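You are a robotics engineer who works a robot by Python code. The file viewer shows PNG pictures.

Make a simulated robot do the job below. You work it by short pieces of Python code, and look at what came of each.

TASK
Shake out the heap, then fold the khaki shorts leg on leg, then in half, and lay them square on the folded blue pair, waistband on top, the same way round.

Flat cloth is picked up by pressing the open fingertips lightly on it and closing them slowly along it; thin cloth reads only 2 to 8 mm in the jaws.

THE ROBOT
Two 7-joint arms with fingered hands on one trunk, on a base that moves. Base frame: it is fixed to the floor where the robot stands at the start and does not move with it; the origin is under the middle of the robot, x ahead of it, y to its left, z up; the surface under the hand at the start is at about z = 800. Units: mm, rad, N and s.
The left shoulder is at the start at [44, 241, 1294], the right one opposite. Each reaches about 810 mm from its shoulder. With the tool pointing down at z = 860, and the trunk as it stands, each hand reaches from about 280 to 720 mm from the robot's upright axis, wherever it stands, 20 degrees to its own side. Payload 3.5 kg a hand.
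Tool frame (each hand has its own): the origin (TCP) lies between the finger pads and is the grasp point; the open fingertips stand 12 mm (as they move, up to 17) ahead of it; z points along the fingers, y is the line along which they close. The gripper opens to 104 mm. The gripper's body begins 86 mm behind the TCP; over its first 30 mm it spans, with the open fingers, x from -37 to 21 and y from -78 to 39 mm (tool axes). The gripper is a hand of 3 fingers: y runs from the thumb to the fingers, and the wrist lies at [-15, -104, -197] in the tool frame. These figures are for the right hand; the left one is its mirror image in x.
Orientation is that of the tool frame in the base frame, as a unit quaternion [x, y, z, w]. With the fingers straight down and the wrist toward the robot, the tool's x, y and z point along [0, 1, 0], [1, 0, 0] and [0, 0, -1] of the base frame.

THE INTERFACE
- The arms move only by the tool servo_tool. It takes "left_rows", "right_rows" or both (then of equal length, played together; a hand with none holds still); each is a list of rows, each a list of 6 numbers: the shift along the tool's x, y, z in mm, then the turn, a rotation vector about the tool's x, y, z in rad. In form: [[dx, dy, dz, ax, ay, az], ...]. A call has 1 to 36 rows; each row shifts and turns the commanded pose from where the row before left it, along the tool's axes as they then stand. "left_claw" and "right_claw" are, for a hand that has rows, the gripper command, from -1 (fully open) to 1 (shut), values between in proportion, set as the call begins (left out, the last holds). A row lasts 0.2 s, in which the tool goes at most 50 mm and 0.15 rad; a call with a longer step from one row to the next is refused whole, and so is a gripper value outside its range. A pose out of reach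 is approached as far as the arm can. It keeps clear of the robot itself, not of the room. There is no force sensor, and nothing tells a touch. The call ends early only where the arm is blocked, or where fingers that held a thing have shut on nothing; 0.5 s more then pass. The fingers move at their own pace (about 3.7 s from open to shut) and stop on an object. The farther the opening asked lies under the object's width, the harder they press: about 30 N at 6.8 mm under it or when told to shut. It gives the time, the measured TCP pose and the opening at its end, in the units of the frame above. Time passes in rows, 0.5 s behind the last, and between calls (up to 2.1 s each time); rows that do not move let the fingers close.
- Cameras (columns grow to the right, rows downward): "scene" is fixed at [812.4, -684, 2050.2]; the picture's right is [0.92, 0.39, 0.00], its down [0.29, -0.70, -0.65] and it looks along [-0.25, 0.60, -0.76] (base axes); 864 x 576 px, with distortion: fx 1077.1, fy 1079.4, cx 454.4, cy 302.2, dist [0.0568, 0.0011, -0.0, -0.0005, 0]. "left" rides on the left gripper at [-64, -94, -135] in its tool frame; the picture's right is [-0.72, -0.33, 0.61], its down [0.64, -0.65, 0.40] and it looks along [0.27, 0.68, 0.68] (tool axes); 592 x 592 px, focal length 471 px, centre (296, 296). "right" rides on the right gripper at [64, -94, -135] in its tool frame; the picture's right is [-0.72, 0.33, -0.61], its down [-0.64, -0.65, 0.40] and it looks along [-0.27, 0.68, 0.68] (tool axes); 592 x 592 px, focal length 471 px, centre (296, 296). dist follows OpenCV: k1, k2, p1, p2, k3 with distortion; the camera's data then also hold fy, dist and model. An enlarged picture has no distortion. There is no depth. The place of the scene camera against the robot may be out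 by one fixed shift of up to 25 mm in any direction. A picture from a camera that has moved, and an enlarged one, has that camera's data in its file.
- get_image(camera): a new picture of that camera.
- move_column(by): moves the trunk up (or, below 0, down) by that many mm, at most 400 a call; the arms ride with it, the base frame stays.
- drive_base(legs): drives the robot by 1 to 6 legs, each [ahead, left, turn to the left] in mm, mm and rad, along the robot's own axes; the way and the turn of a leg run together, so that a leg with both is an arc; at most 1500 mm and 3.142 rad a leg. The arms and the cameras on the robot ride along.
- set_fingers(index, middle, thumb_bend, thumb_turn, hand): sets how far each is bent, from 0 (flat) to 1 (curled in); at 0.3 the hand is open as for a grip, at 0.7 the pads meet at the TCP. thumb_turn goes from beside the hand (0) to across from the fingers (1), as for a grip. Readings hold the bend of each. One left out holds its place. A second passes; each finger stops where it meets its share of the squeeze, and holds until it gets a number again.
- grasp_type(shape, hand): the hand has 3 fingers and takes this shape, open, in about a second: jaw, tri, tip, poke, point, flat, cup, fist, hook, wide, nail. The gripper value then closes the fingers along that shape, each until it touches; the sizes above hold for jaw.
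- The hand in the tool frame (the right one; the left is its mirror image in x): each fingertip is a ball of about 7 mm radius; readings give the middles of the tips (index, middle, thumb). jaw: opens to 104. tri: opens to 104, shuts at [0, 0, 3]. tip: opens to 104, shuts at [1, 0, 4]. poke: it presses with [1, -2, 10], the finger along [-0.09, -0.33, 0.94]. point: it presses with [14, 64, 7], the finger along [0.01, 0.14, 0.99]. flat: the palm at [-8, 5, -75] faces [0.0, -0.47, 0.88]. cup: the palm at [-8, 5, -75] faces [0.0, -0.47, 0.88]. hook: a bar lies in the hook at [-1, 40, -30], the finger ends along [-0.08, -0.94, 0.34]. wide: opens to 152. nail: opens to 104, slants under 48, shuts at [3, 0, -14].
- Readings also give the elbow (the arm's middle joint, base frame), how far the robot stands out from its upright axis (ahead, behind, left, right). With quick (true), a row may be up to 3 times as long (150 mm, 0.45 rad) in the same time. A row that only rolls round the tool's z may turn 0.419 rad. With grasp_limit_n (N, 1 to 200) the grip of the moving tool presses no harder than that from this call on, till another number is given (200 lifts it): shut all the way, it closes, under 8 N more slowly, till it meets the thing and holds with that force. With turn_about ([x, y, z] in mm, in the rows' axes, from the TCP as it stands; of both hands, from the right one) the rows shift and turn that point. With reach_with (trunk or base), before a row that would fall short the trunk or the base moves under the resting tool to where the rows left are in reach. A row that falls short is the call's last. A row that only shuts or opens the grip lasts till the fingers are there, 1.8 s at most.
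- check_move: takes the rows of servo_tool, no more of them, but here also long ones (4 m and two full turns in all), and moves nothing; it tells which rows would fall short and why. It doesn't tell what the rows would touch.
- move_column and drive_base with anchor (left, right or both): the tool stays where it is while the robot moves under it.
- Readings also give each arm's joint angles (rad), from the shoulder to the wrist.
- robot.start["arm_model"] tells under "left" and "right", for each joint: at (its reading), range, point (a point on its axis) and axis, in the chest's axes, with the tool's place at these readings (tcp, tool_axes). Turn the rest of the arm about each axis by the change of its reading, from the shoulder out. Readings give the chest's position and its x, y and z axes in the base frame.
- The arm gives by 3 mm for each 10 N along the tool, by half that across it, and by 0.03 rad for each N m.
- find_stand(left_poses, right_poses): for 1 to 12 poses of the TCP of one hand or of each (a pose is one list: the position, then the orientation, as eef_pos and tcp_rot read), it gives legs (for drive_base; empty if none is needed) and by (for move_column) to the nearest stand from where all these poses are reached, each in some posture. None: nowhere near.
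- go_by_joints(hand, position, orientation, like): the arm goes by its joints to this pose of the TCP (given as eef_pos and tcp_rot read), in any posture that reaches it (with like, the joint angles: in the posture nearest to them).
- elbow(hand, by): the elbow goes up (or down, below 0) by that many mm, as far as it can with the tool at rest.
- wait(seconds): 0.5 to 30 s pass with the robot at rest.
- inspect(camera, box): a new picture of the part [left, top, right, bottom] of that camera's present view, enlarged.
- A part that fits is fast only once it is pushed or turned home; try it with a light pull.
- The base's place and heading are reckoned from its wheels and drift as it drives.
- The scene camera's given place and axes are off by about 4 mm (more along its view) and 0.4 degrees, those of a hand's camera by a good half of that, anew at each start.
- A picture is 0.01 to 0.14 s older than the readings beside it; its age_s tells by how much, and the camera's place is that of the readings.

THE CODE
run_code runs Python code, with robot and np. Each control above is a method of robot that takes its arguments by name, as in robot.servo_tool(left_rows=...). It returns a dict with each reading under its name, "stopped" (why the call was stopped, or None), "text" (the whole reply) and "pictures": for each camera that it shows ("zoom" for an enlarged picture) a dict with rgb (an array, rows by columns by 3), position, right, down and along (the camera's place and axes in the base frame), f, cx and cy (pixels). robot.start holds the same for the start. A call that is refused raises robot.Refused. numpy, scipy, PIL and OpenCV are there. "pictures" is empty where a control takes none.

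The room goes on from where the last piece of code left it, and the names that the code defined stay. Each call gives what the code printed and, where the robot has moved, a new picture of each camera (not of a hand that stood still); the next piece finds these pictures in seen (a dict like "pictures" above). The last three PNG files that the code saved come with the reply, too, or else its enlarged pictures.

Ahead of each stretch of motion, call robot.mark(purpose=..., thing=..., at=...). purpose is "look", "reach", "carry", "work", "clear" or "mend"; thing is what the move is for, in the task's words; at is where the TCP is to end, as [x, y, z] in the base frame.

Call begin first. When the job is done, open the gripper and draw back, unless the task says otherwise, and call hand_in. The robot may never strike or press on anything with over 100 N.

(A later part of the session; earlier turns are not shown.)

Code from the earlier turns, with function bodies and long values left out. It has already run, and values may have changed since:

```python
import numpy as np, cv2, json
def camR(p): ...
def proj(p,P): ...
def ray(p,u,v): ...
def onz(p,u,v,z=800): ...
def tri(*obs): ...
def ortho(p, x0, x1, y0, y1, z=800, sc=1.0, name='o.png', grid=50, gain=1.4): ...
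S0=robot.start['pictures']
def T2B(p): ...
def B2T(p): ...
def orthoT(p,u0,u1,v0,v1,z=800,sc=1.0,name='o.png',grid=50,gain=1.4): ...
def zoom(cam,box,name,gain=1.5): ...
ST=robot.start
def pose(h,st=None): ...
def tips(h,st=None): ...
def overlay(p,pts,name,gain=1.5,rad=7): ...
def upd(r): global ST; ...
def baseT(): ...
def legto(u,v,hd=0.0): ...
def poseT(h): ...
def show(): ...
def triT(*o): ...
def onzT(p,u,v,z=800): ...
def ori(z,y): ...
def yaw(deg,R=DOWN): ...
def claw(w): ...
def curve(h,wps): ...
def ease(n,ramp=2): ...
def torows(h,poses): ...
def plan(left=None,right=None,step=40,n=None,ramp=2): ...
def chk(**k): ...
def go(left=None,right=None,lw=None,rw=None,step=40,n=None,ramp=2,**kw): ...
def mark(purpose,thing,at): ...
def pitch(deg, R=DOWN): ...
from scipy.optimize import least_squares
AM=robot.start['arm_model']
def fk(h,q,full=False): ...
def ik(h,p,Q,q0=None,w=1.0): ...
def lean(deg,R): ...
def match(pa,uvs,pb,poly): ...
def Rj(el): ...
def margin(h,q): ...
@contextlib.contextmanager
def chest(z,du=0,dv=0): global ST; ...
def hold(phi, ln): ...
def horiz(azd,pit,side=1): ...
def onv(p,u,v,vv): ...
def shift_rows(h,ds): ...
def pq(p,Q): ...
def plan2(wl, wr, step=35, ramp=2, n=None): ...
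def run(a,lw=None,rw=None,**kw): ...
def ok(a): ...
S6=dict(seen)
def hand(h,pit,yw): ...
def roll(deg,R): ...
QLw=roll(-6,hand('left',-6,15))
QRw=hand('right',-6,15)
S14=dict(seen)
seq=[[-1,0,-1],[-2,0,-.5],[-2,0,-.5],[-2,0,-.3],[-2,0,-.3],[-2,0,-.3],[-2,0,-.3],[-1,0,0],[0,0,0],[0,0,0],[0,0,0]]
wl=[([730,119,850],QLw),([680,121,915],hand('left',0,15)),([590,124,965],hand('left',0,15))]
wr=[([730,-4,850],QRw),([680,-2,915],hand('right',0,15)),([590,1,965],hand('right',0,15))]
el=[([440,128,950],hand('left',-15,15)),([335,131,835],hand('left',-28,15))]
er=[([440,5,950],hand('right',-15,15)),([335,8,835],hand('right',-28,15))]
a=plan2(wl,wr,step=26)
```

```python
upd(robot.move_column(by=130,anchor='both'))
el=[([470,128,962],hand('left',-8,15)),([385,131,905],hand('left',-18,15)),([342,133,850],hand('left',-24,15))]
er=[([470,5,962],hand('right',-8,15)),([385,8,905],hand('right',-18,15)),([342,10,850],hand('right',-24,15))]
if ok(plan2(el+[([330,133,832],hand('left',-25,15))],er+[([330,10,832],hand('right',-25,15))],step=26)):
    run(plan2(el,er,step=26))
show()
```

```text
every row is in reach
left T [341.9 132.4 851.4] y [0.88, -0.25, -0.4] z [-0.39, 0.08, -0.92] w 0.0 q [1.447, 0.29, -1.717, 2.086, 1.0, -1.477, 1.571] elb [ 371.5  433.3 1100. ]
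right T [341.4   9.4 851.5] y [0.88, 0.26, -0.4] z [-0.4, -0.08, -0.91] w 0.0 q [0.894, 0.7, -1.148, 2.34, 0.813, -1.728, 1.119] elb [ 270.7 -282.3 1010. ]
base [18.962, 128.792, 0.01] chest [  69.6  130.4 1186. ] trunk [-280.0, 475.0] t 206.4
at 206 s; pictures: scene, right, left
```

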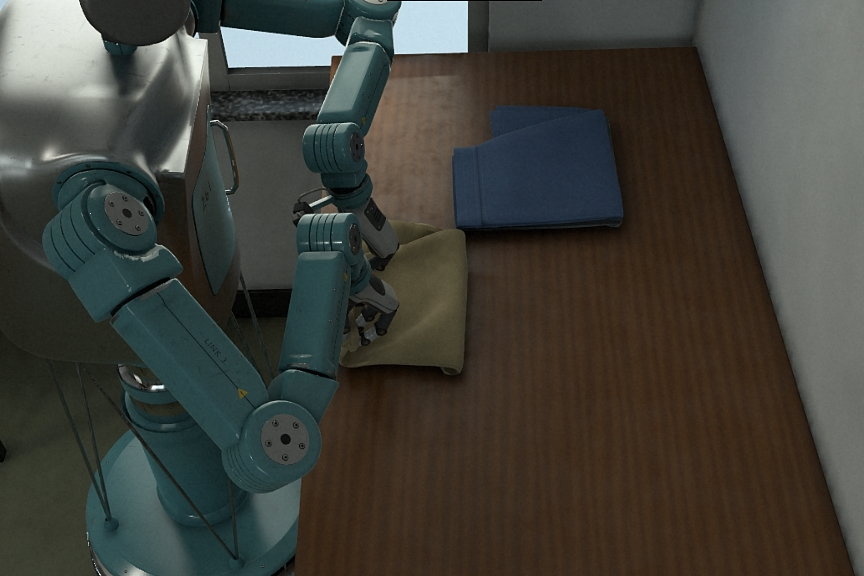

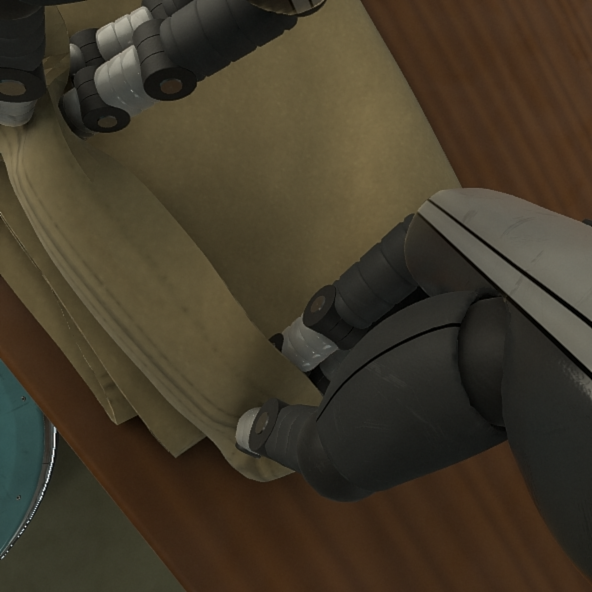

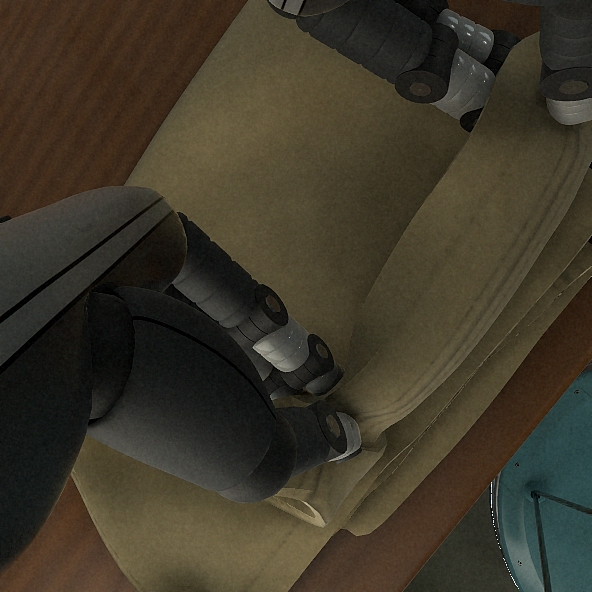

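```python
S15=dict(seen)
print([onzT(S15['scene'],*uv,822) for uv in[(464,232),(467,290),(463,370)]],onzT(S15['right'],177,457,808),onzT(S15['right'],115,424,804))
a=plan2([([342,133,834],hand('left',-22,15))],[([342,10,834],hand('right',-22,15))],step=10)
if ok(a):
    run(a)
    mark('clear','khaki shorts: let go of the waistband',[330,133,850])
    sq=[[-2,0,0],[-3,0,1],[-3,0,1],[-3,0,2],[-3,0,2],[-2,0,2],[0,0,2]]
    run(dict(left_rows=shift_rows('left',sq),right_rows=shift_rows('right',sq)),lw=44,rw=44);show()
```

```text
[array([510.3, 239.9, 822. ]), array([509.7, 117.2, 822. ]), array([497.4, -34.1, 822. ])] [300.6   2.9 808. ] [289.7  29.2 804. ]
every row is in reach
left T [325.3 135.  842.9] y [0.89, -0.26, -0.37] z [-0.36, 0.09, -0.93] w 45.1 q [1.436, 0.279, -1.763, 2.145, 0.934, -1.499, 1.644] elb [ 371.2  430.1 1095. ]
right T [325.3   9.4 843.8] y [0.89, 0.25, -0.37] z [-0.36, -0.08, -0.93] w 45.2 q [0.853, 0.707, -1.19, 2.405, 0.716, -1.745, 1.171] elb [ 262.2 -283.9 1003. ]
base [18.962, 128.792, 0.01] chest [  69.5  130.5 1185.8] trunk [-280.0, 475.0] t 209.2
at 209 s; pictures: scene, right, left
```

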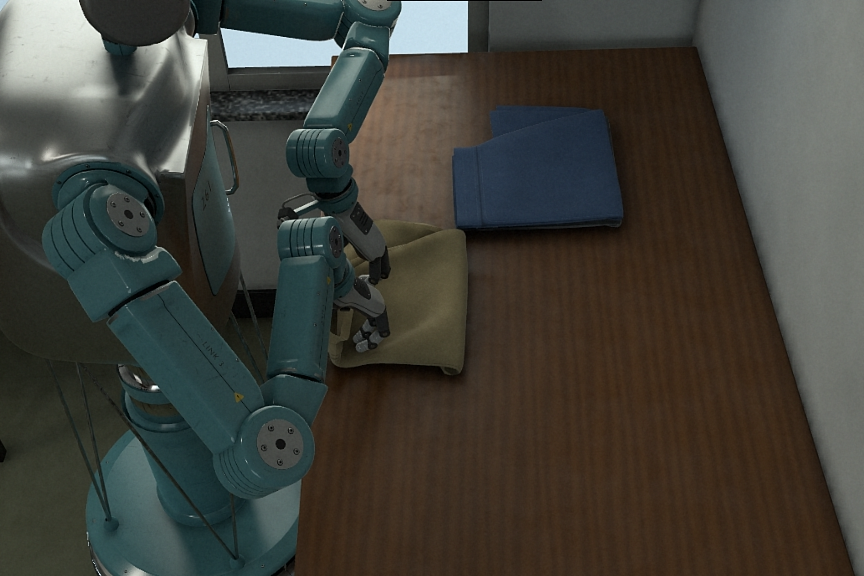

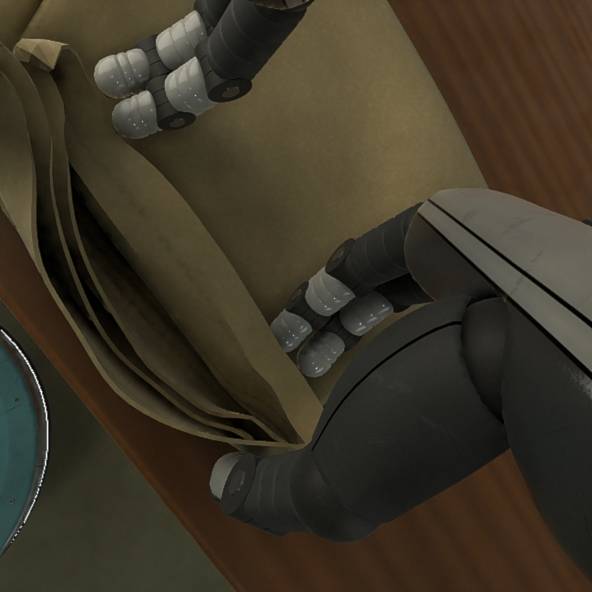

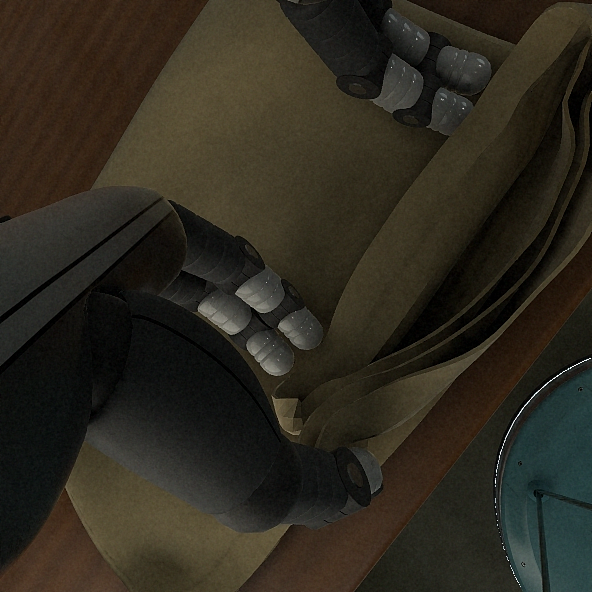

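```python
S16=dict(seen)
X1=zoom('left',[250,0,592,460],'z1.png',2.2)
X2=zoom('right',[0,20,380,480],'z2.png',1.8)
X3=zoom('scene',[310,290,420,380],'z3.png',2.2)
```

```text
at 209 s; pictures: z1.png, z2.png, z3.png
```

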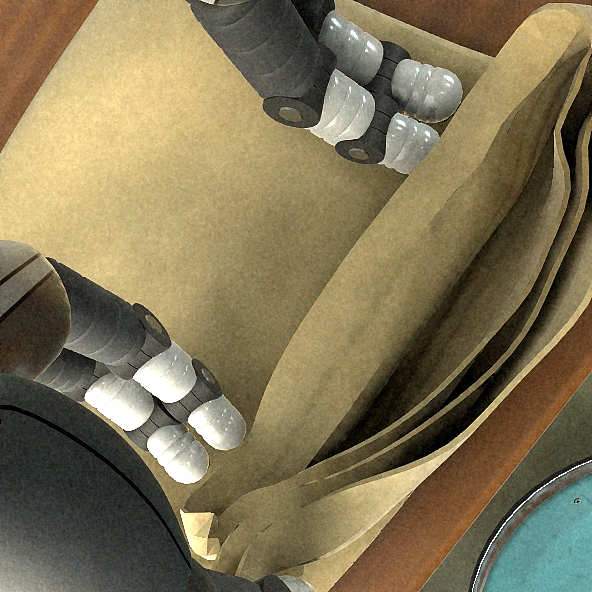

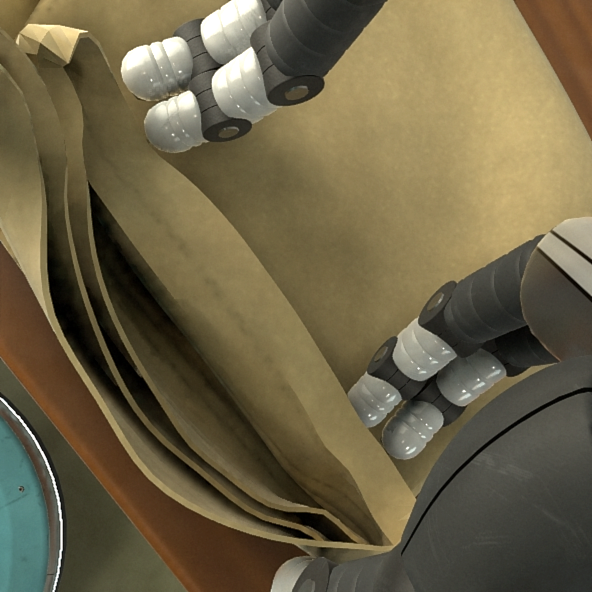

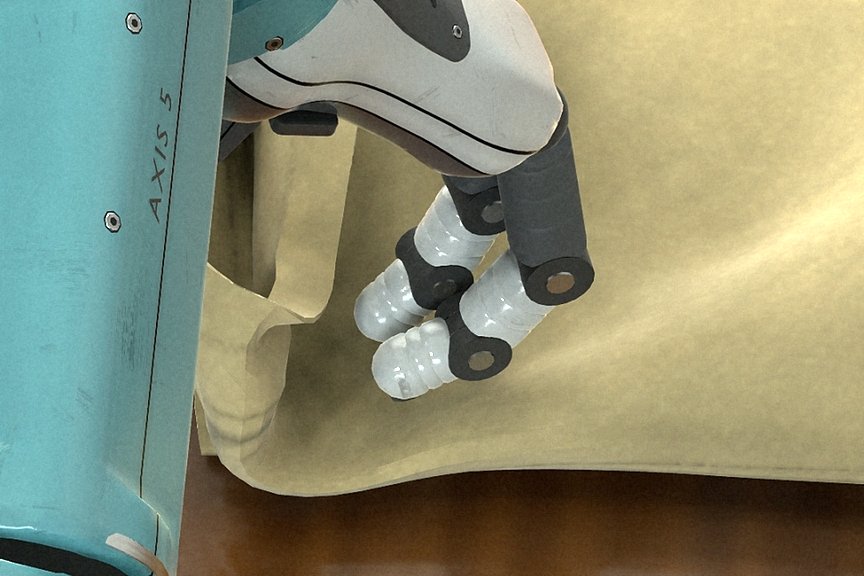

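```python
QLn=hand('left',-22,6);QRn=hand('right',-22,6)
pl,Ql=poseT('left');pr,Qr=poseT('right')
wl=[(pl+[-4,0,45],hand('left',-26,15)),([400,160,915],hand('left',-24,12)),([498,192,885],QLn)]
wr=[(pr+[-4,0,45],hand('right',-26,15)),([400,12,915],hand('right',-24,12)),([495,12,885],QRn)]
a=plan2(wl,wr,step=26)
if ok(a):
    mark('reach','khaki shorts, the fold (all layers)',[498,192,885])
    run(a,lw=64,rw=64);show()
```

```text
every row is in reach
left T [498.2 191.9 888.2] y [0.92, -0.06, -0.38] z [-0.38, 0.08, -0.92] w 62.5 q [1.555, 0.372, -1.6, 1.662, 1.161, -1.45, 1.216] elb [ 373.5  456.6 1136. ]
right T [495.6  11.7 885.3] y [0.92, 0.07, -0.38] z [-0.37, -0.08, -0.93] w 62.2 q [1.337, 0.56, -1.335, 1.799, 1.012, -1.59, 1.084] elb [ 346.9 -243.5 1089. ]
base [18.962, 128.792, 0.01] chest [  69.4  130.3 1186.1] trunk [-280.0, 475.0] t 212.0
at 212 s; pictures: scene, right, left
```

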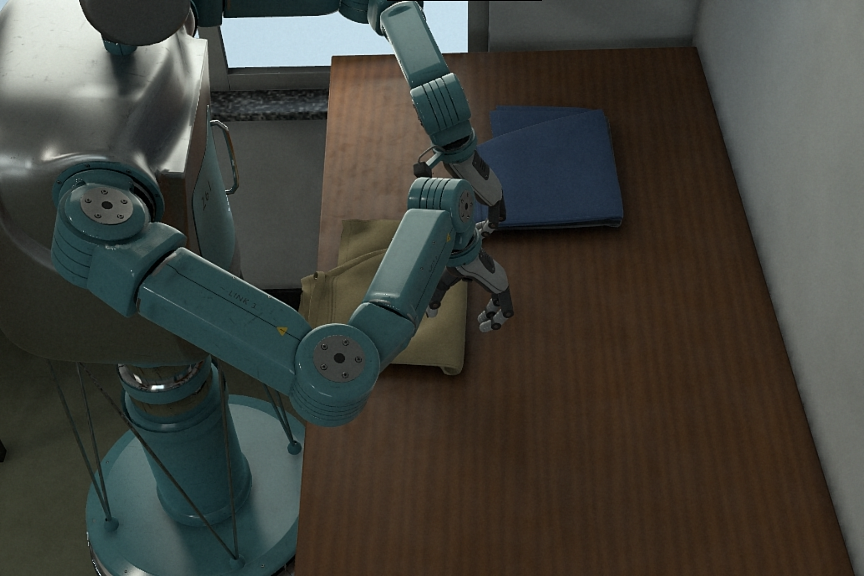

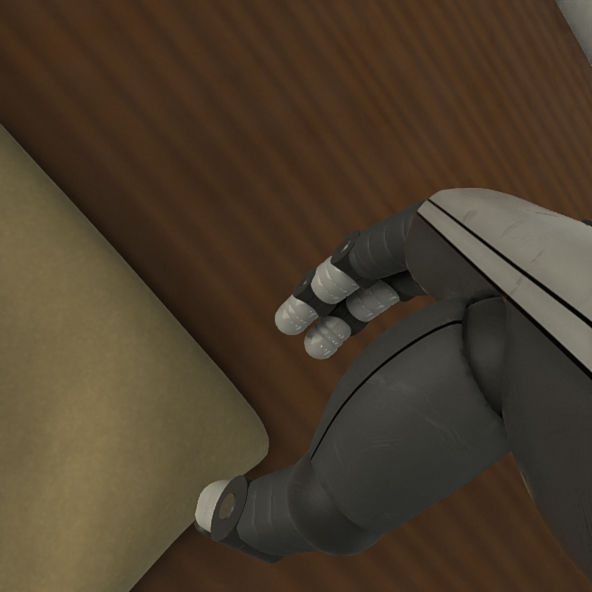

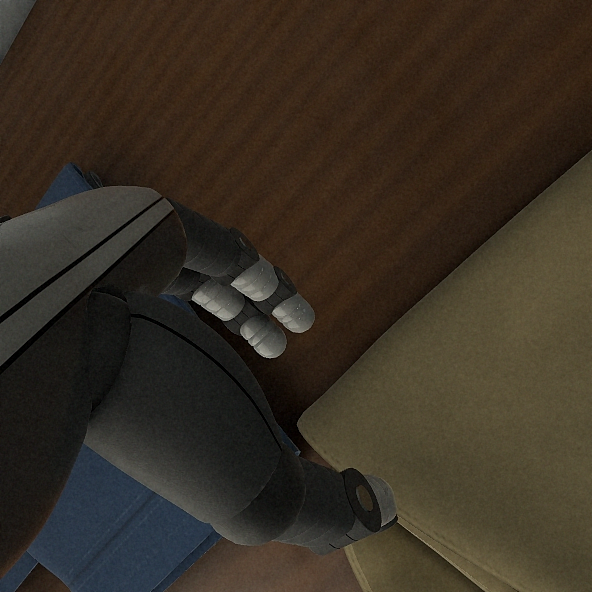

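```python
S17=dict(seen)
Y1=zoom('scene',[285,205,425,335],'z1.png',1.9)
Y2=zoom('scene',[390,300,510,390],'z2.png',1.9)
print('left nose',[onzT(S17['left'],*uv,818) for uv in[(298,422),(385,333),(480,247),(590,152)]])
print('right nose',[onzT(S17['right'],*uv,818) for uv in[(268,440),(180,325),(90,220),(2,127)]])
print('wb',[onzT(S17['scene'],*uv,815) for uv in[(302,278),(300,318),(343,220)]])
print('nose corner',triT((S17['right'],268,442),(S17['scene'],463,368)),triT((S17['left'],298,422),(S16['scene'],464,231)))
```

```text
left nose [array([509.2, 240.7, 818. ]), array([510.4, 172.6, 818. ]), array([507.8, 112.3, 818. ]), array([503.9,  54.3, 818. ])]
right nose [array([490.6, -30.4, 818. ]), array([501.1,  43.1, 818. ]), array([506.5, 104.8, 818. ]), array([508.2, 154.7, 818. ])]
wb [array([257.2, 157.1, 815. ]), array([258.7,  76.9, 815. ]), array([316.4, 280.8, 815. ])]
nose corner (array([493.6, -29.8, 820.1]), [4.0, 4.0]) (array([508.9, 237.6, 825.5]), [1.5, 1.5])
at 212 s; pictures: z1.png, z2.png
```

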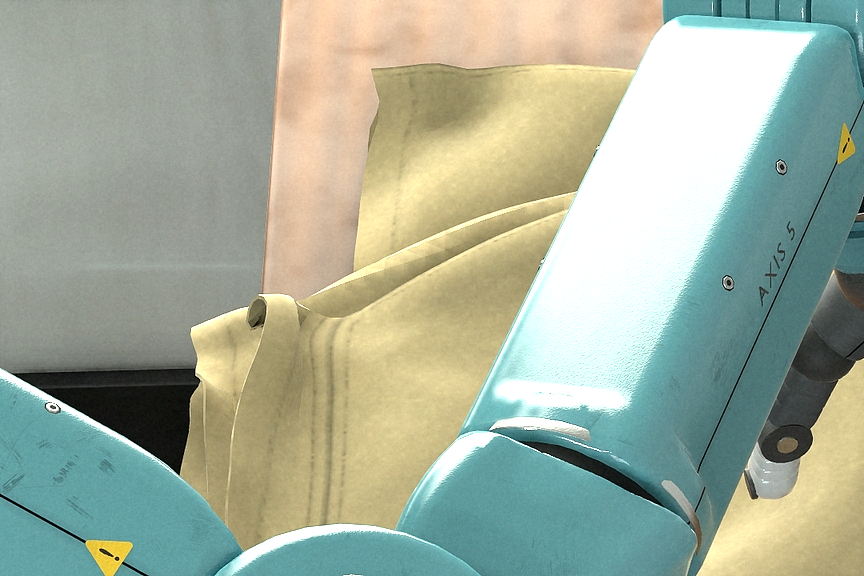

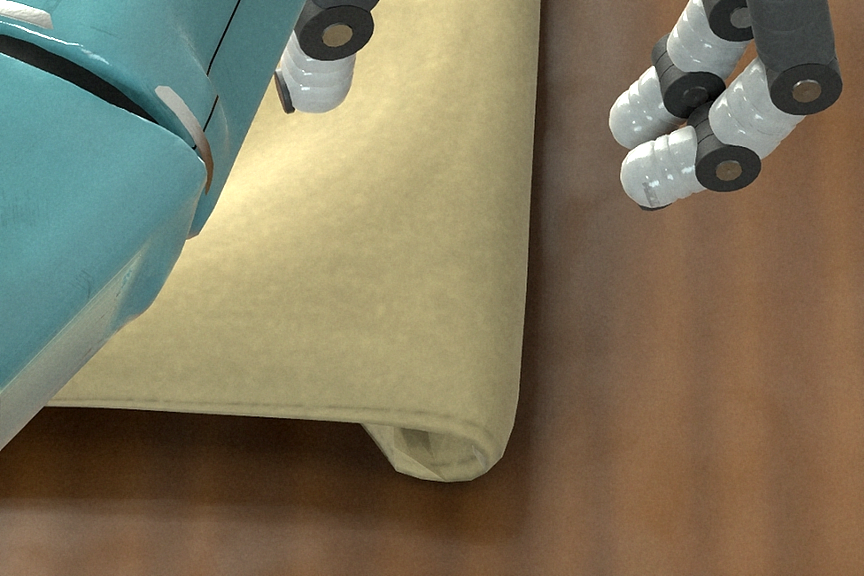

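```python
QLn=hand('left',-12,4);QRn=hand('right',-12,0)
a=plan2([([493,195,850],QLn),([491,196,820.5],QLn)],[([484,10,850],QRn),([480,10,820.5],QRn)],step=16)
if ok(a):
    run(a);show()
    seq=[[0,0,-.7],[0,0,-.6],[0,0,-.6],[0,0,-.6],[-.5,0,-.6],[-.5,0,-.6],[-.5,0,-.6],[-.5,0,-.6],[-.5,0,-.6],[-.5,0,-.5],[0,0,0],[0,0,0],[0,0,0]]
    run(dict(left_rows=shift_rows('left',seq),right_rows=shift_rows('right',seq)),lw=0,rw=0);show();print(ST['left_fingertips'],ST['right_fingertips'])
    Y3=zoom('scene',[390,300,510,390],'z2.png',1.9)
```

```text
every row is in reach
left T [491.3 195.9 820.1] y [0.98, -0.07, -0.21] z [-0.21, 0.01, -0.98] w 62.5 q [1.426, 0.443, -1.714, 1.803, 0.806, -1.295, 1.433] elb [ 358.  478. 1097.]
right T [480.5  10.2 820.5] y [0.98, 0.0, -0.21] z [-0.21, -0.0, -0.98] w 62.2 q [1.182, 0.639, -1.431, 1.946, 0.688, -1.44, 1.319] elb [ 318.5 -264.6 1054. ]
base [18.962, 128.792, 0.01] chest [  69.7  130.5 1185.1] trunk [-280.0, 475.0] t 214.0
left T [489.1 195.1 818. ] y [0.98, -0.07, -0.2] z [-0.2, 0.01, -0.98] w 0.0 q [1.419, 0.445, -1.714, 1.808, 0.794, -1.293, 1.44] elb [ 357.1  478.4 1095. ]
right T [478.4  10.9 818.5] y [0.98, 0.0, -0.21] z [-0.21, 0.0, -0.98] w 0.0 q [1.173, 0.641, -1.433, 1.951, 0.674, -1.436, 1.328] elb [ 317.1 -265.1 1052. ]
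base [18.962, 128.792, 0.01] chest [  69.3  130.5 1185.1] trunk [-280.0, 475.0] t 219.7
[[-5.8, 3.1, 4.5], [10.5, 2.8, 3.0], [-2.0, -14.8, 3.0]] [[7.1, 2.1, 4.7], [-10.4, 2.6, 4.0], [1.0, -14.7, 4.8]]
at 220 s; pictures: scene, right, left, z2.png
```

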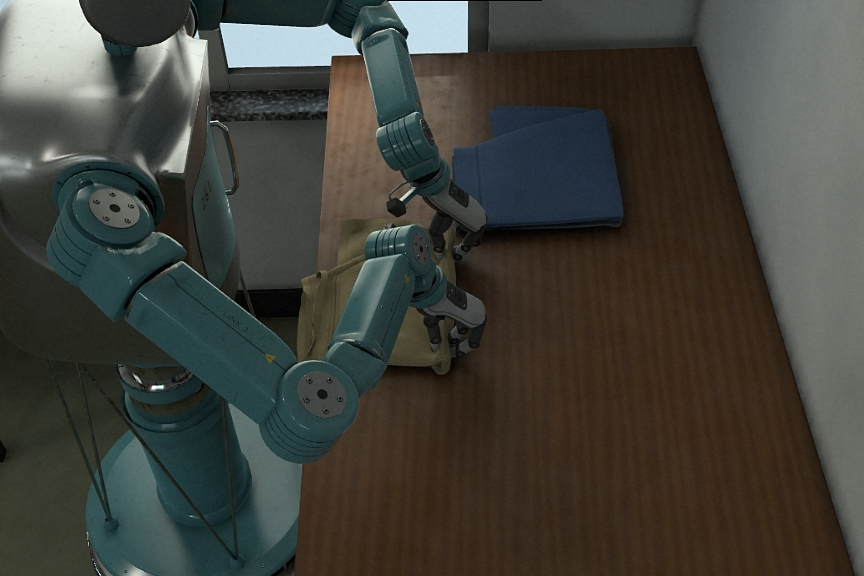

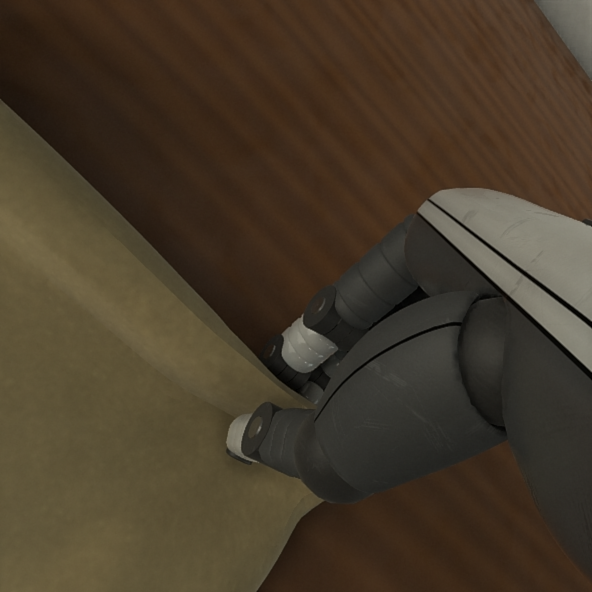

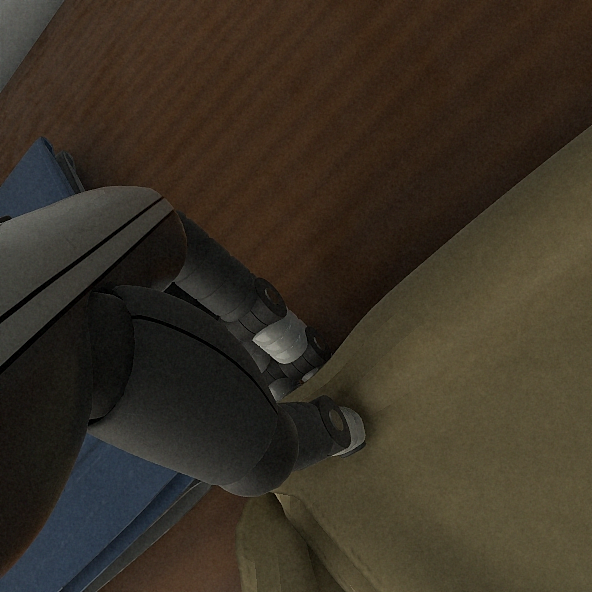

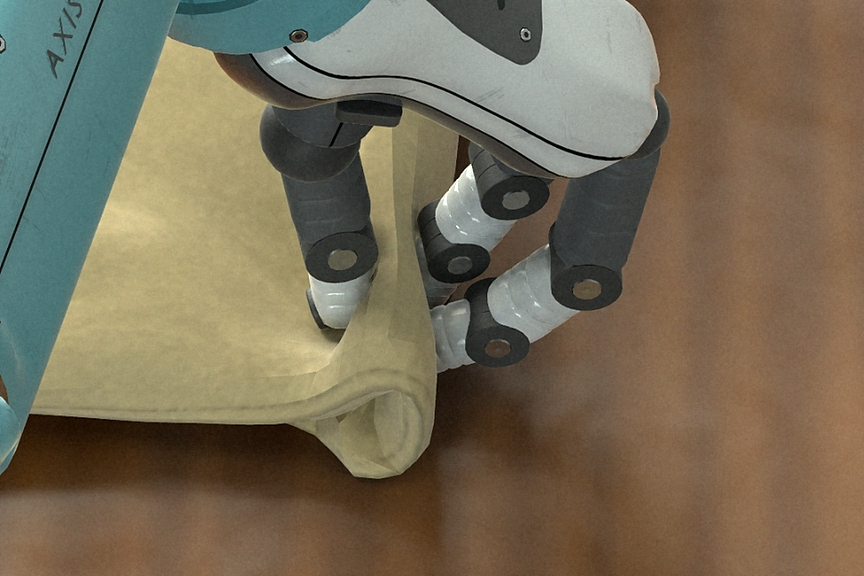

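```python
s=seen['scene']
print('skirting bottom',onzT(S6['scene'],280,317,0),'table end',onzT(s,400,55,800),'wall corner',onzT(s,695,47,800))
print('sill on v=740',[onv(S0['scene'],*uv,740) for uv in[(250,121),(250,92)]],'on 760',[onv(S0['scene'],*uv,760) for uv in[(250,121),(250,92)]])
print('blue now',onzT(s,456,231,800),onzT(s,622,226,800),onzT(s,604,110,800),'start',B2T([342.1,448.7,800]),B2T([587,563.1,800]),B2T([471.4,831.7,800]))
wl=[([482,195,860],QLn),([450,195,960],hand('left',-10,4)),([430,195,1075],hand('left',-8,4))]
wr=[([472,10,860],QRn),([445,10,960],hand('right',-10,4)),([430,10,1075],hand('right',-8,6))]
a=plan2(wl,wr,step=24)
if ok(a):
    mark('carry','khaki shorts onto the blue pair',[742,481,850])
    run(a);show()
```

```text
skirting bottom [ 82. 767.   0.] table end [409.7 733.2 800. ] wall corner [972.3 735.7 800. ]
sill on v=740 [array([103.3, 740. , 642.8]), array([113.8, 740. , 714.8])] on 760 [array([ 99.2, 760. , 626.3]), array([109.9, 760. , 699.1])]
blue now [498.5 264.2 800. ] [768.8 265.5 800. ] [776.3 557.9 800. ] start [498.5 264.3 800. ] [768.8 265.6 800. ] [776.3 557.9 800. ]
every row is in reach
left T [ 428.3  195.2 1071.1] y [0.99, -0.07, -0.13] z [-0.13, 0.01, -0.99] w 0.0 q [1.859, 0.487, -1.356, 2.166, 1.318, -1.742, 1.548] elb [ 361.2  489.8 1229. ]
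right T [ 428.4   10.7 1071.3] y [0.99, 0.1, -0.14] z [-0.14, -0.01, -0.99] w 0.0 q [1.789, 0.707, -1.265, 2.271, 1.337, -1.745, 1.412] elb [ 339.1 -281.9 1210. ]
base [18.962, 128.792, 0.01] chest [  69.2  130.5 1186. ] trunk [-280.0, 475.0] t 222.8
at 223 s; pictures: scene, right, left
```

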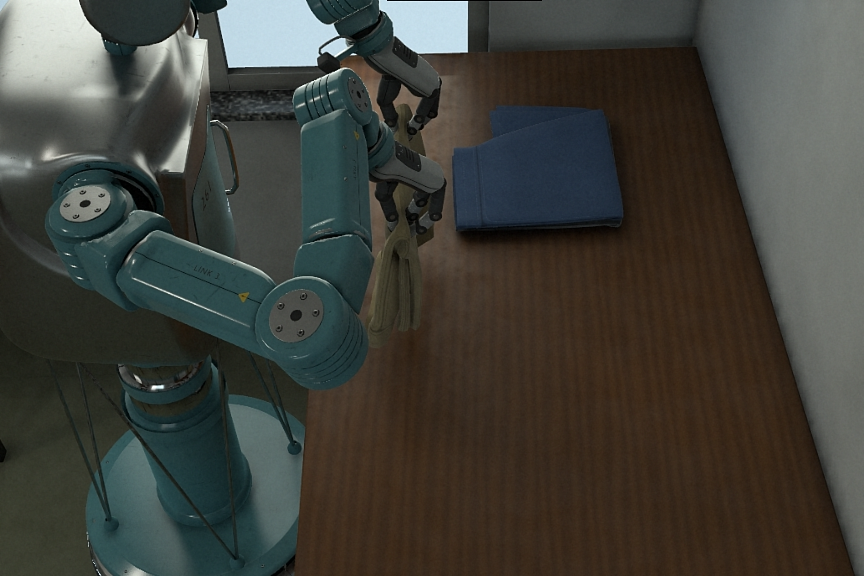

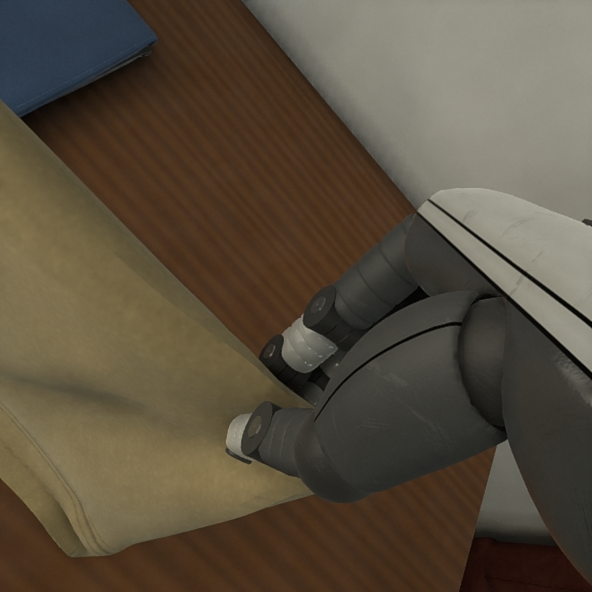

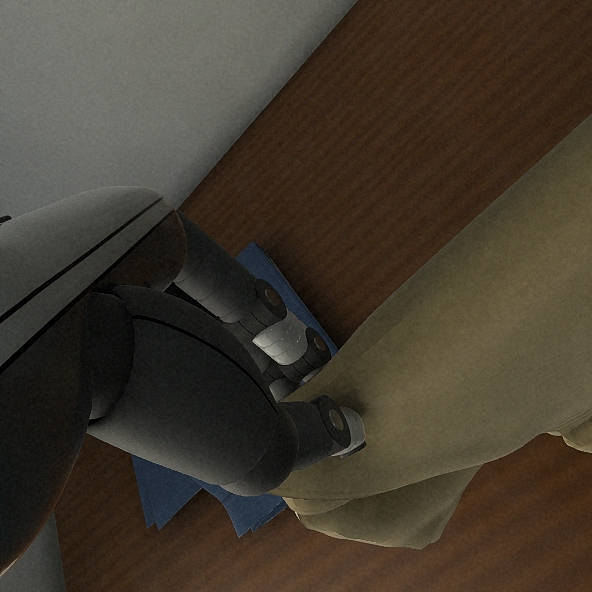

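```python
def ik_elb(h,p,Q,q0,welb,dv=0):
    rg=np.array(AM[h]['range']);q0=np.clip(q0,rg[:,0]+.1,rg[:,1]-.1)
    def f(q):
        P,R,pts=fk(h,q,True);return np.r_[P-p,(R.inv()*Q).as_rotvec()*300,0.5*(q-q0),welb*(pts[3][2]-700)]
    s=least_squares(f,q0,bounds=(rg[:,0]+.08,rg[:,1]-.08));return s.x,float(np.linalg.norm(s.fun[:6])),fk(h,s.x,True)[2][3]
for bv in(250,290):
    dv=bv-129
    print('base',bv)
    for welb in(0,0.02):
        q=np.array(ST['left_joint angles'])
        for u,z,pt in((480,1065,20),(535,1010,20),(640,930,20),(742,850,20)):
            q,e,E=ik_elb('left',np.array([u,481-dv,z]),hand('left',pt,4),q,welb);print('  L',welb,u,np.round(q,2).tolist(),round(e,1),E+[0,dv,0])
    q=np.array(ST['right_joint angles'])
    for u,z,pt in((480,1065,20),(535,1010,20),(742,850,22)):
        q,e,E=ik_elb('right',np.array([u,296-dv,z]),hand('right',pt,12),q,0);print('  R',u,np.round(q,2).tolist(),round(e,1),E+[0,dv,0])
Z=zoom('scene',[345,90,465,360],'z1.png',1.9)
```

```text
base 250
  L 0 480 [0.87, 0.77, -0.37, 2.43, 0.65, -1.75, 0.76] 20.5 [ 252.2  696.4 1032.7]
  L 0 535 [0.71, 0.76, -0.45, 2.32, 0.44, -1.5, 0.73] 0.0 [ 228.3  692.9 1005.9]
  L 0 640 [0.77, 0.6, -0.58, 1.81, 0.33, -1.13, 0.6] 0.0 [254.3 651.8 987.7]
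  L 0 742 [0.95, 0.37, -0.66, 1.1, 0.33, -0.7, 0.44] 0.0 [ 309.1  585.7 1000.1]
  L 0.02 480 [0.76, 0.46, -0.16, 2.43, 0.47, -1.93, 0.46] 20.5 [265.7 624.4 977.7]
  L 0.02 535 [0.55, 0.03, 0.03, 2.32, 0.11, -1.73, -0.04] 0.1 [231.1 503.2 917.1]
  L 0.02 640 [0.59, 0.01, 0.03, 1.81, 0.1, -1.27, -0.09] 0.1 [243.3 498.5 924. ]
  L 0.02 742 [0.83, 0.01, 0.02, 1.1, 0.12, -0.8, -0.14] 0.1 [299.8 498.8 968. ]
  R 480 [1.79, 0.22, -1.52, 2.14, 0.68, -1.7, 1.64] 0.0 [ 391.5  -24.  1206.7]
  R 535 [1.7, 0.25, -1.63, 1.96, 0.53, -1.5, 1.59] 0.0 [ 391.2  -32.2 1175.6]
  R 742 [1.4, -0.14, -1.76, 0.58, 0.44, -0.54, 1.32] 0.0 [ 369.4   84.4 1087.3]
base 290
  L 0 480 [0.98, 0.65, -0.54, 2.43, 0.54, -1.85, 0.84] 19.9 [ 285.5  704.7 1033.4]
  L 0 535 [0.82, 0.69, -0.61, 2.31, 0.36, -1.57, 0.82] 0.0 [ 255.5  712.3 1007.6]
  L 0 640 [0.84, 0.56, -0.71, 1.81, 0.26, -1.17, 0.72] 0.0 [271.7 678.3 993. ]
  L 0 742 [0.99, 0.32, -0.78, 1.1, 0.26, -0.73, 0.59] 0.0 [ 318.1  611.7 1004.8]
  L 0.02 480 [0.89, 0.52, -0.42, 2.43, 0.45, -1.93, 0.69] 19.9 [ 286.3  673.1 1004.2]
  L 0.02 535 [0.55, -0.02, -0.1, 2.31, -0.01, -1.73, 0.02] 0.1 [231.6 524.  917.3]
  L 0.02 640 [0.59, -0.03, -0.07, 1.81, 0.01, -1.27, -0.0] 0.1 [243.5 522.4 924.2]
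  L 0.02 742 [0.83, -0.04, -0.05, 1.1, 0.02, -0.79, -0.03] 0.1 [300.  521.5 968.4]
  R 480 [1.76, 0.36, -1.49, 2.25, 0.67, -1.7, 1.6] 0.0 [ 384.1  -25.5 1199.6]
  R 535 [1.67, 0.39, -1.61, 2.07, 0.51, -1.49, 1.55] 0.0 [ 382.1  -32.9 1168.3]
  R 742 [1.41, 0.03, -1.73, 0.79, 0.38, -0.59, 1.35] 0.0 [ 378.1   73.9 1087.6]
at 226 s; pictures: z1.png
```

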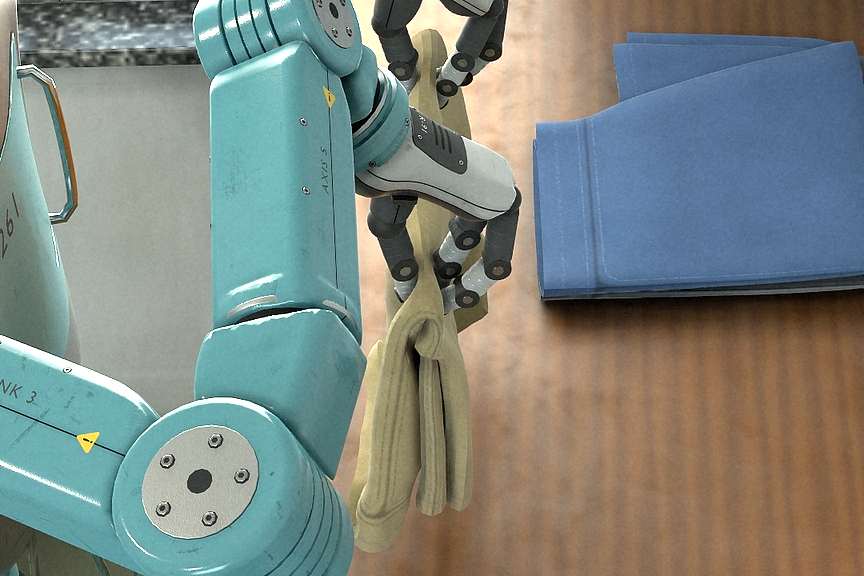

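```python
print('wb',onv(Z,372,552,-22),'hems',onv(Z,430,513,3),onv(Z,460,510,28),'nose',onv(Z,420,305,-28))
QLc=hand('left',12,4);QRc=hand('right',12,10)
a=plan2([([515,215,1085],QLc)],[([515,30,1085],QRc)],step=22)
if ok(a):
    run(a)
    upd(robot.elbow(hand='left',by=-220));show()
```

```text
wb [376.9 -22.  860.9] hems [415.3   3.  869. ] [434.8  28.  840.7] nose [ 417.4  -28.  1096.8]
every row is in reach
left T [ 515.3  214.7 1084.3] y [0.98, -0.07, 0.2] z [0.2, -0.01, -0.98] w 0.0 q [1.272, 0.333, -0.819, 2.161, 0.524, -2.011, 0.988] elb [ 358.4  452.5 1076. ]
right T [ 515.3   30.2 1084.4] y [0.96, 0.17, 0.2] z [0.2, 0.03, -0.98] w 0.0 q [1.738, 0.702, -1.319, 2.213, 0.92, -1.553, 1.283] elb [ 341.8 -280.9 1196. ]
base [18.962, 128.792, 0.01] chest [  69.7  130.5 1185.7] trunk [-280.0, 475.0] t 231.3
at 232 s; pictures: scene, right, left
```

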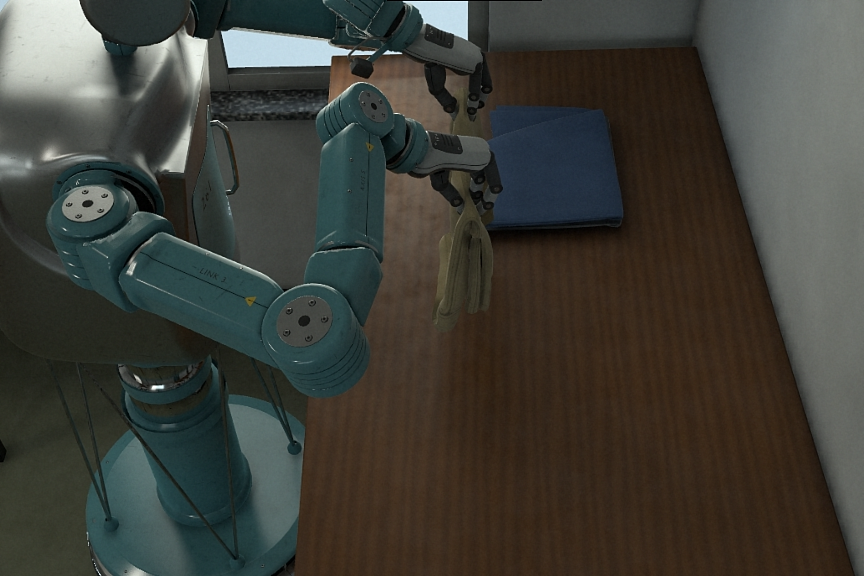

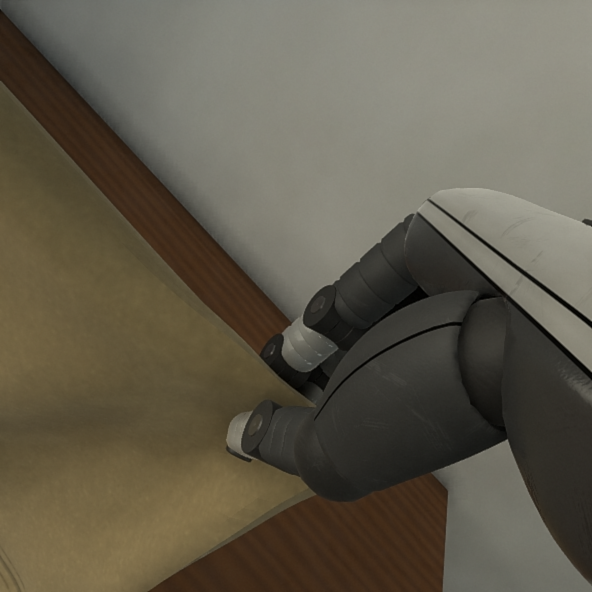

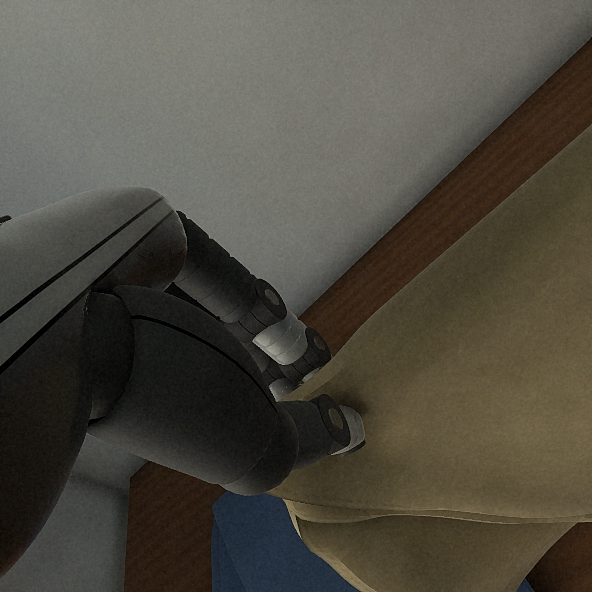

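```python
upd(robot.drive_base(legs=[legto(17,268,0.008)]));show()
QLc=hand('left',16,0);QRc=hand('right',16,10)
a=plan2([([520,420,1075],QLc)],[([520,235,1075],QRc)],step=20)
if ok(a):
    run(a);show()
```

```text
left T [ 513.1  352.7 1083.6] y [0.98, -0.07, 0.2] z [0.2, -0.01, -0.98] w 0.0 q [1.272, 0.333, -0.819, 2.161, 0.527, -2.007, 0.99] elb [ 354.9  590.7 1076. ]
right T [ 513.2  168.4 1084.5] y [0.96, 0.18, 0.2] z [0.2, 0.03, -0.98] w 0.0 q [1.74, 0.702, -1.319, 2.213, 0.92, -1.553, 1.283] elb [ 340.5 -142.7 1196. ]
base [13.446, 267.547, 0.014] chest [  67.6  268.1 1185.7] trunk [-280.0, 474.0] t 233.5
every row is in reach
left T [ 519.5  419.6 1075.1] y [0.96, 0.0, 0.27] z [0.27, -0.0, -0.96] w 0.0 q [1.306, 0.641, -0.904, 2.278, 0.607, -1.84, 1.115] elb [ 323.6  673.4 1098.1]
right T [ 519.9  235.5 1075.1] y [0.95, 0.17, 0.27] z [0.27, 0.05, -0.96] w 0.0 q [1.723, 0.48, -1.388, 2.138, 0.759, -1.606, 1.412] elb [ 371.3  -83.1 1191. ]
base [13.474, 268.084, 0.014] chest [  67.3  268.2 1186.4] trunk [-280.0, 474.0] t 235.4
at 236 s; pictures: scene, right, left
```

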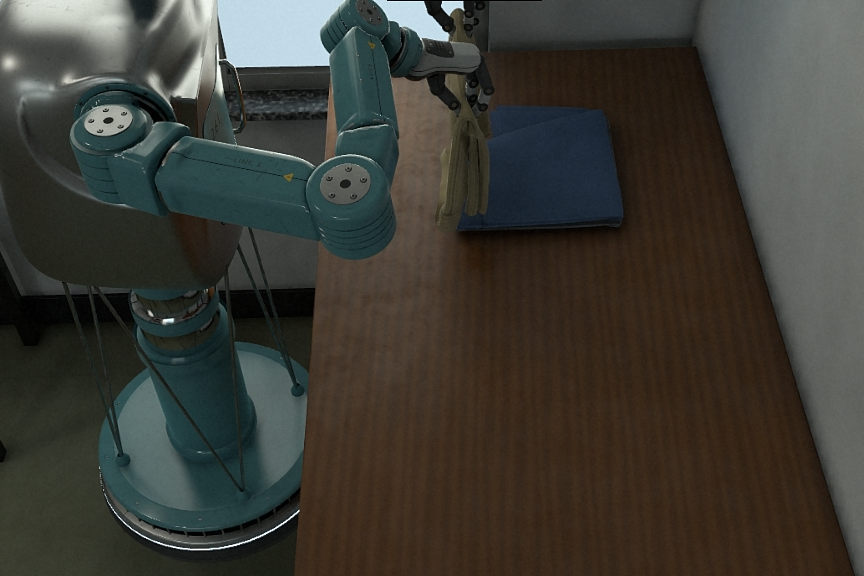

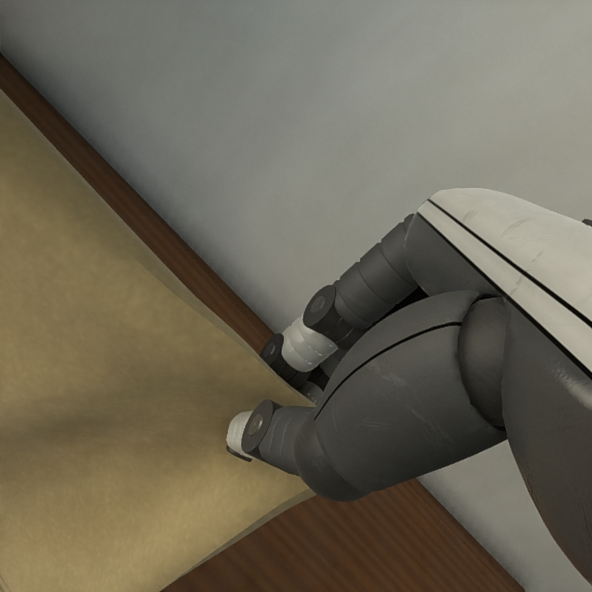

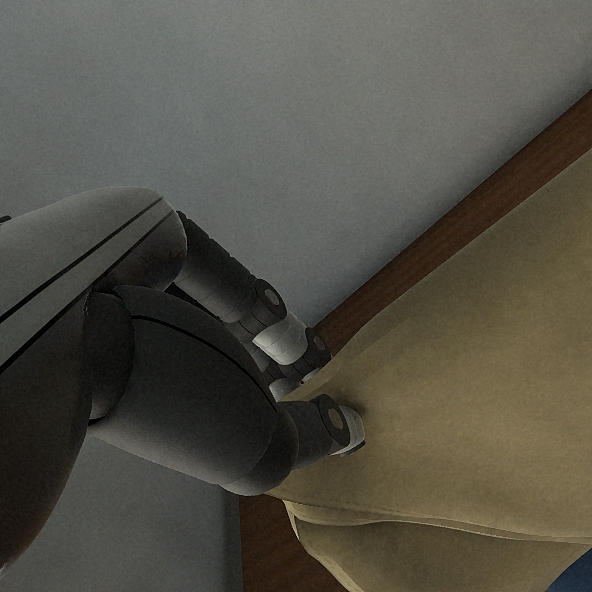

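```python
upd(robot.elbow(hand='left',by=-170));show()
AA=zoom('scene',[400,40,560,250],'z1.png',1.8);overlay(AA,list(tips('right')),'z1.png',1.8)
L=robot.get_image(camera='left')['pictures']['left'];Rp=robot.get_image(camera='right')['pictures']['right']
print('table far-left corner, left cam',onzT(L,240,500,800),'back edge',onzT(L,590,92,800),onzT(Rp,0,55,800),onzT(Rp,520,590,800))
```

```text
left T [ 519.6  419.6 1075.2] y [0.96, 0.0, 0.28] z [0.28, -0.0, -0.96] w 0.0 q [1.038, 0.386, -0.576, 2.281, 0.344, -2.005, 0.766] elb [ 320.2  611.1 1023. ]
right T [ 519.6  235.5 1075.6] y [0.95, 0.17, 0.27] z [0.27, 0.05, -0.96] w 0.0 q [1.726, 0.482, -1.386, 2.138, 0.761, -1.607, 1.41] elb [ 371.3  -83.1 1191. ]
base [13.474, 268.084, 0.014] chest [  67.2  268.3 1185.6] trunk [-280.0, 474.0] t 237.5
table far-left corner, left cam [777.4 736.  800. ] back edge [973.   82.6 800. ] [958.5 707.7 800. ] [ 954.7 -397.1  800. ]
at 238 s; pictures: scene, z1.png
```

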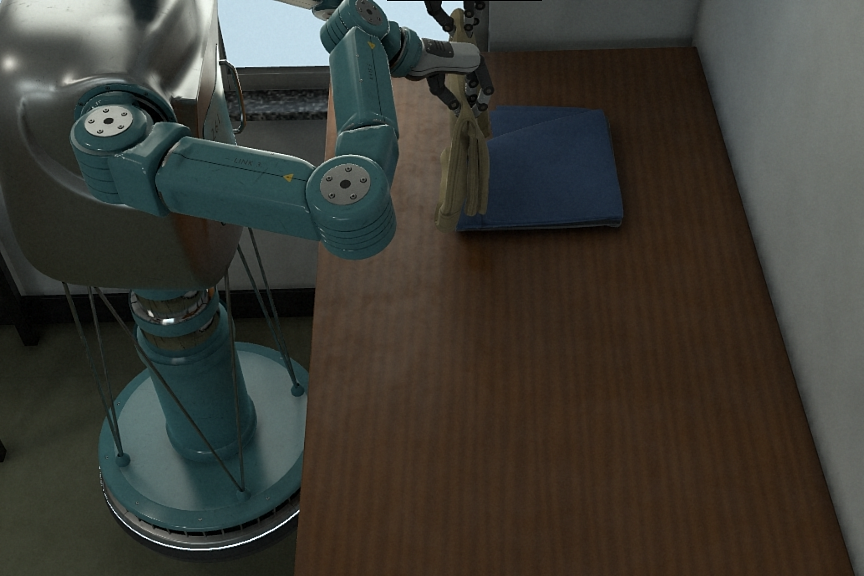

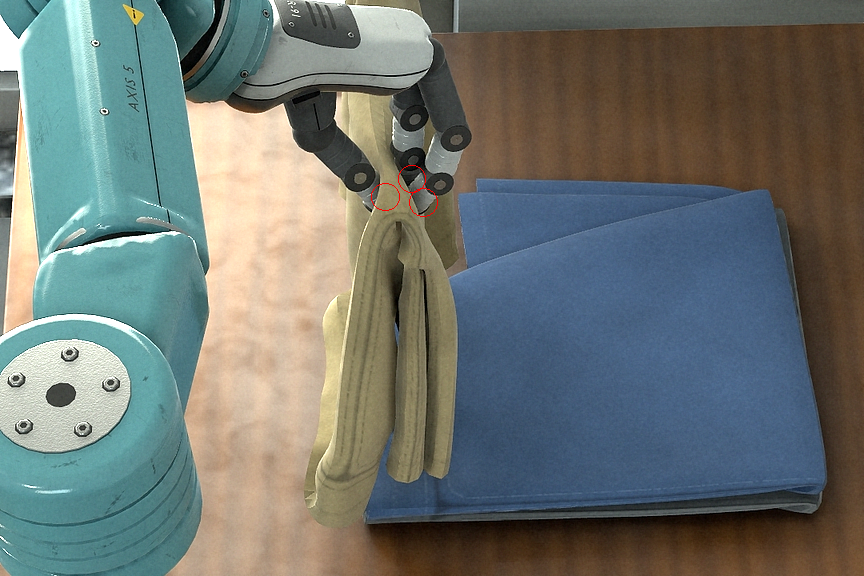

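```python
QLc=hand('left',20,0);QRc=hand('right',20,10)
a=plan2([([528,479,1066],QLc)],[([528,294,1066],QRc)],step=16)
path=[(550,1036),(582,1010),(652,945),(706,888),(728,868)]
wl=[([u,480,z],QLc) for u,z in path];wr=[([u,295,z],hand('right',20+2*(u>690),10)) for u,z in path]
if ok(plan2([([528,479,1066],QLc)]+wl+[([742,480,852],QLc)],[([528,294,1066],QRc)]+wr+[([742,295,852],hand('right',22,10))],step=25)):
    run(a);show()
    if B2T(ST['left_elbow'])[1]<695:
        run(plan2(wl,wr,step=20));show()
```

```text
every row is in reach
left T [ 527.4  479.2 1065.8] y [0.94, -0.0, 0.34] z [0.34, -0.0, -0.94] w 0.0 q [0.892, 0.562, -0.424, 2.337, 0.405, -1.826, 0.693] elb [ 278.8  662.1 1008. ]
right T [ 528.1  294.  1064.8] y [0.93, 0.16, 0.34] z [0.34, 0.05, -0.94] w 0.0 q [1.714, 0.286, -1.461, 2.023, 0.616, -1.632, 1.487] elb [ 387.4  -26.6 1185. ]
base [13.474, 268.084, 0.014] chest [  67.5  268.3 1185.4] trunk [-280.0, 474.0] t 239.8
left T [728.8 481.2 869.1] y [0.94, 0.01, 0.34] z [0.34, 0.01, -0.94] w 0.0 q [0.904, 0.312, -0.595, 1.23, 0.155, -0.862, 0.546] elb [301.3 589.  989. ]
right T [727.7 295.5 869.9] y [0.91, 0.16, 0.37] z [0.37, 0.06, -0.93] w 0.0 q [1.391, 0.01, -1.613, 0.873, 0.326, -0.737, 1.316] elb [ 375.    56.2 1087. ]
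base [13.474, 268.084, 0.014] chest [  66.7  268.1 1186.7] trunk [-280.0, 474.0] t 243.9
at 244 s; pictures: scene, right, left
```

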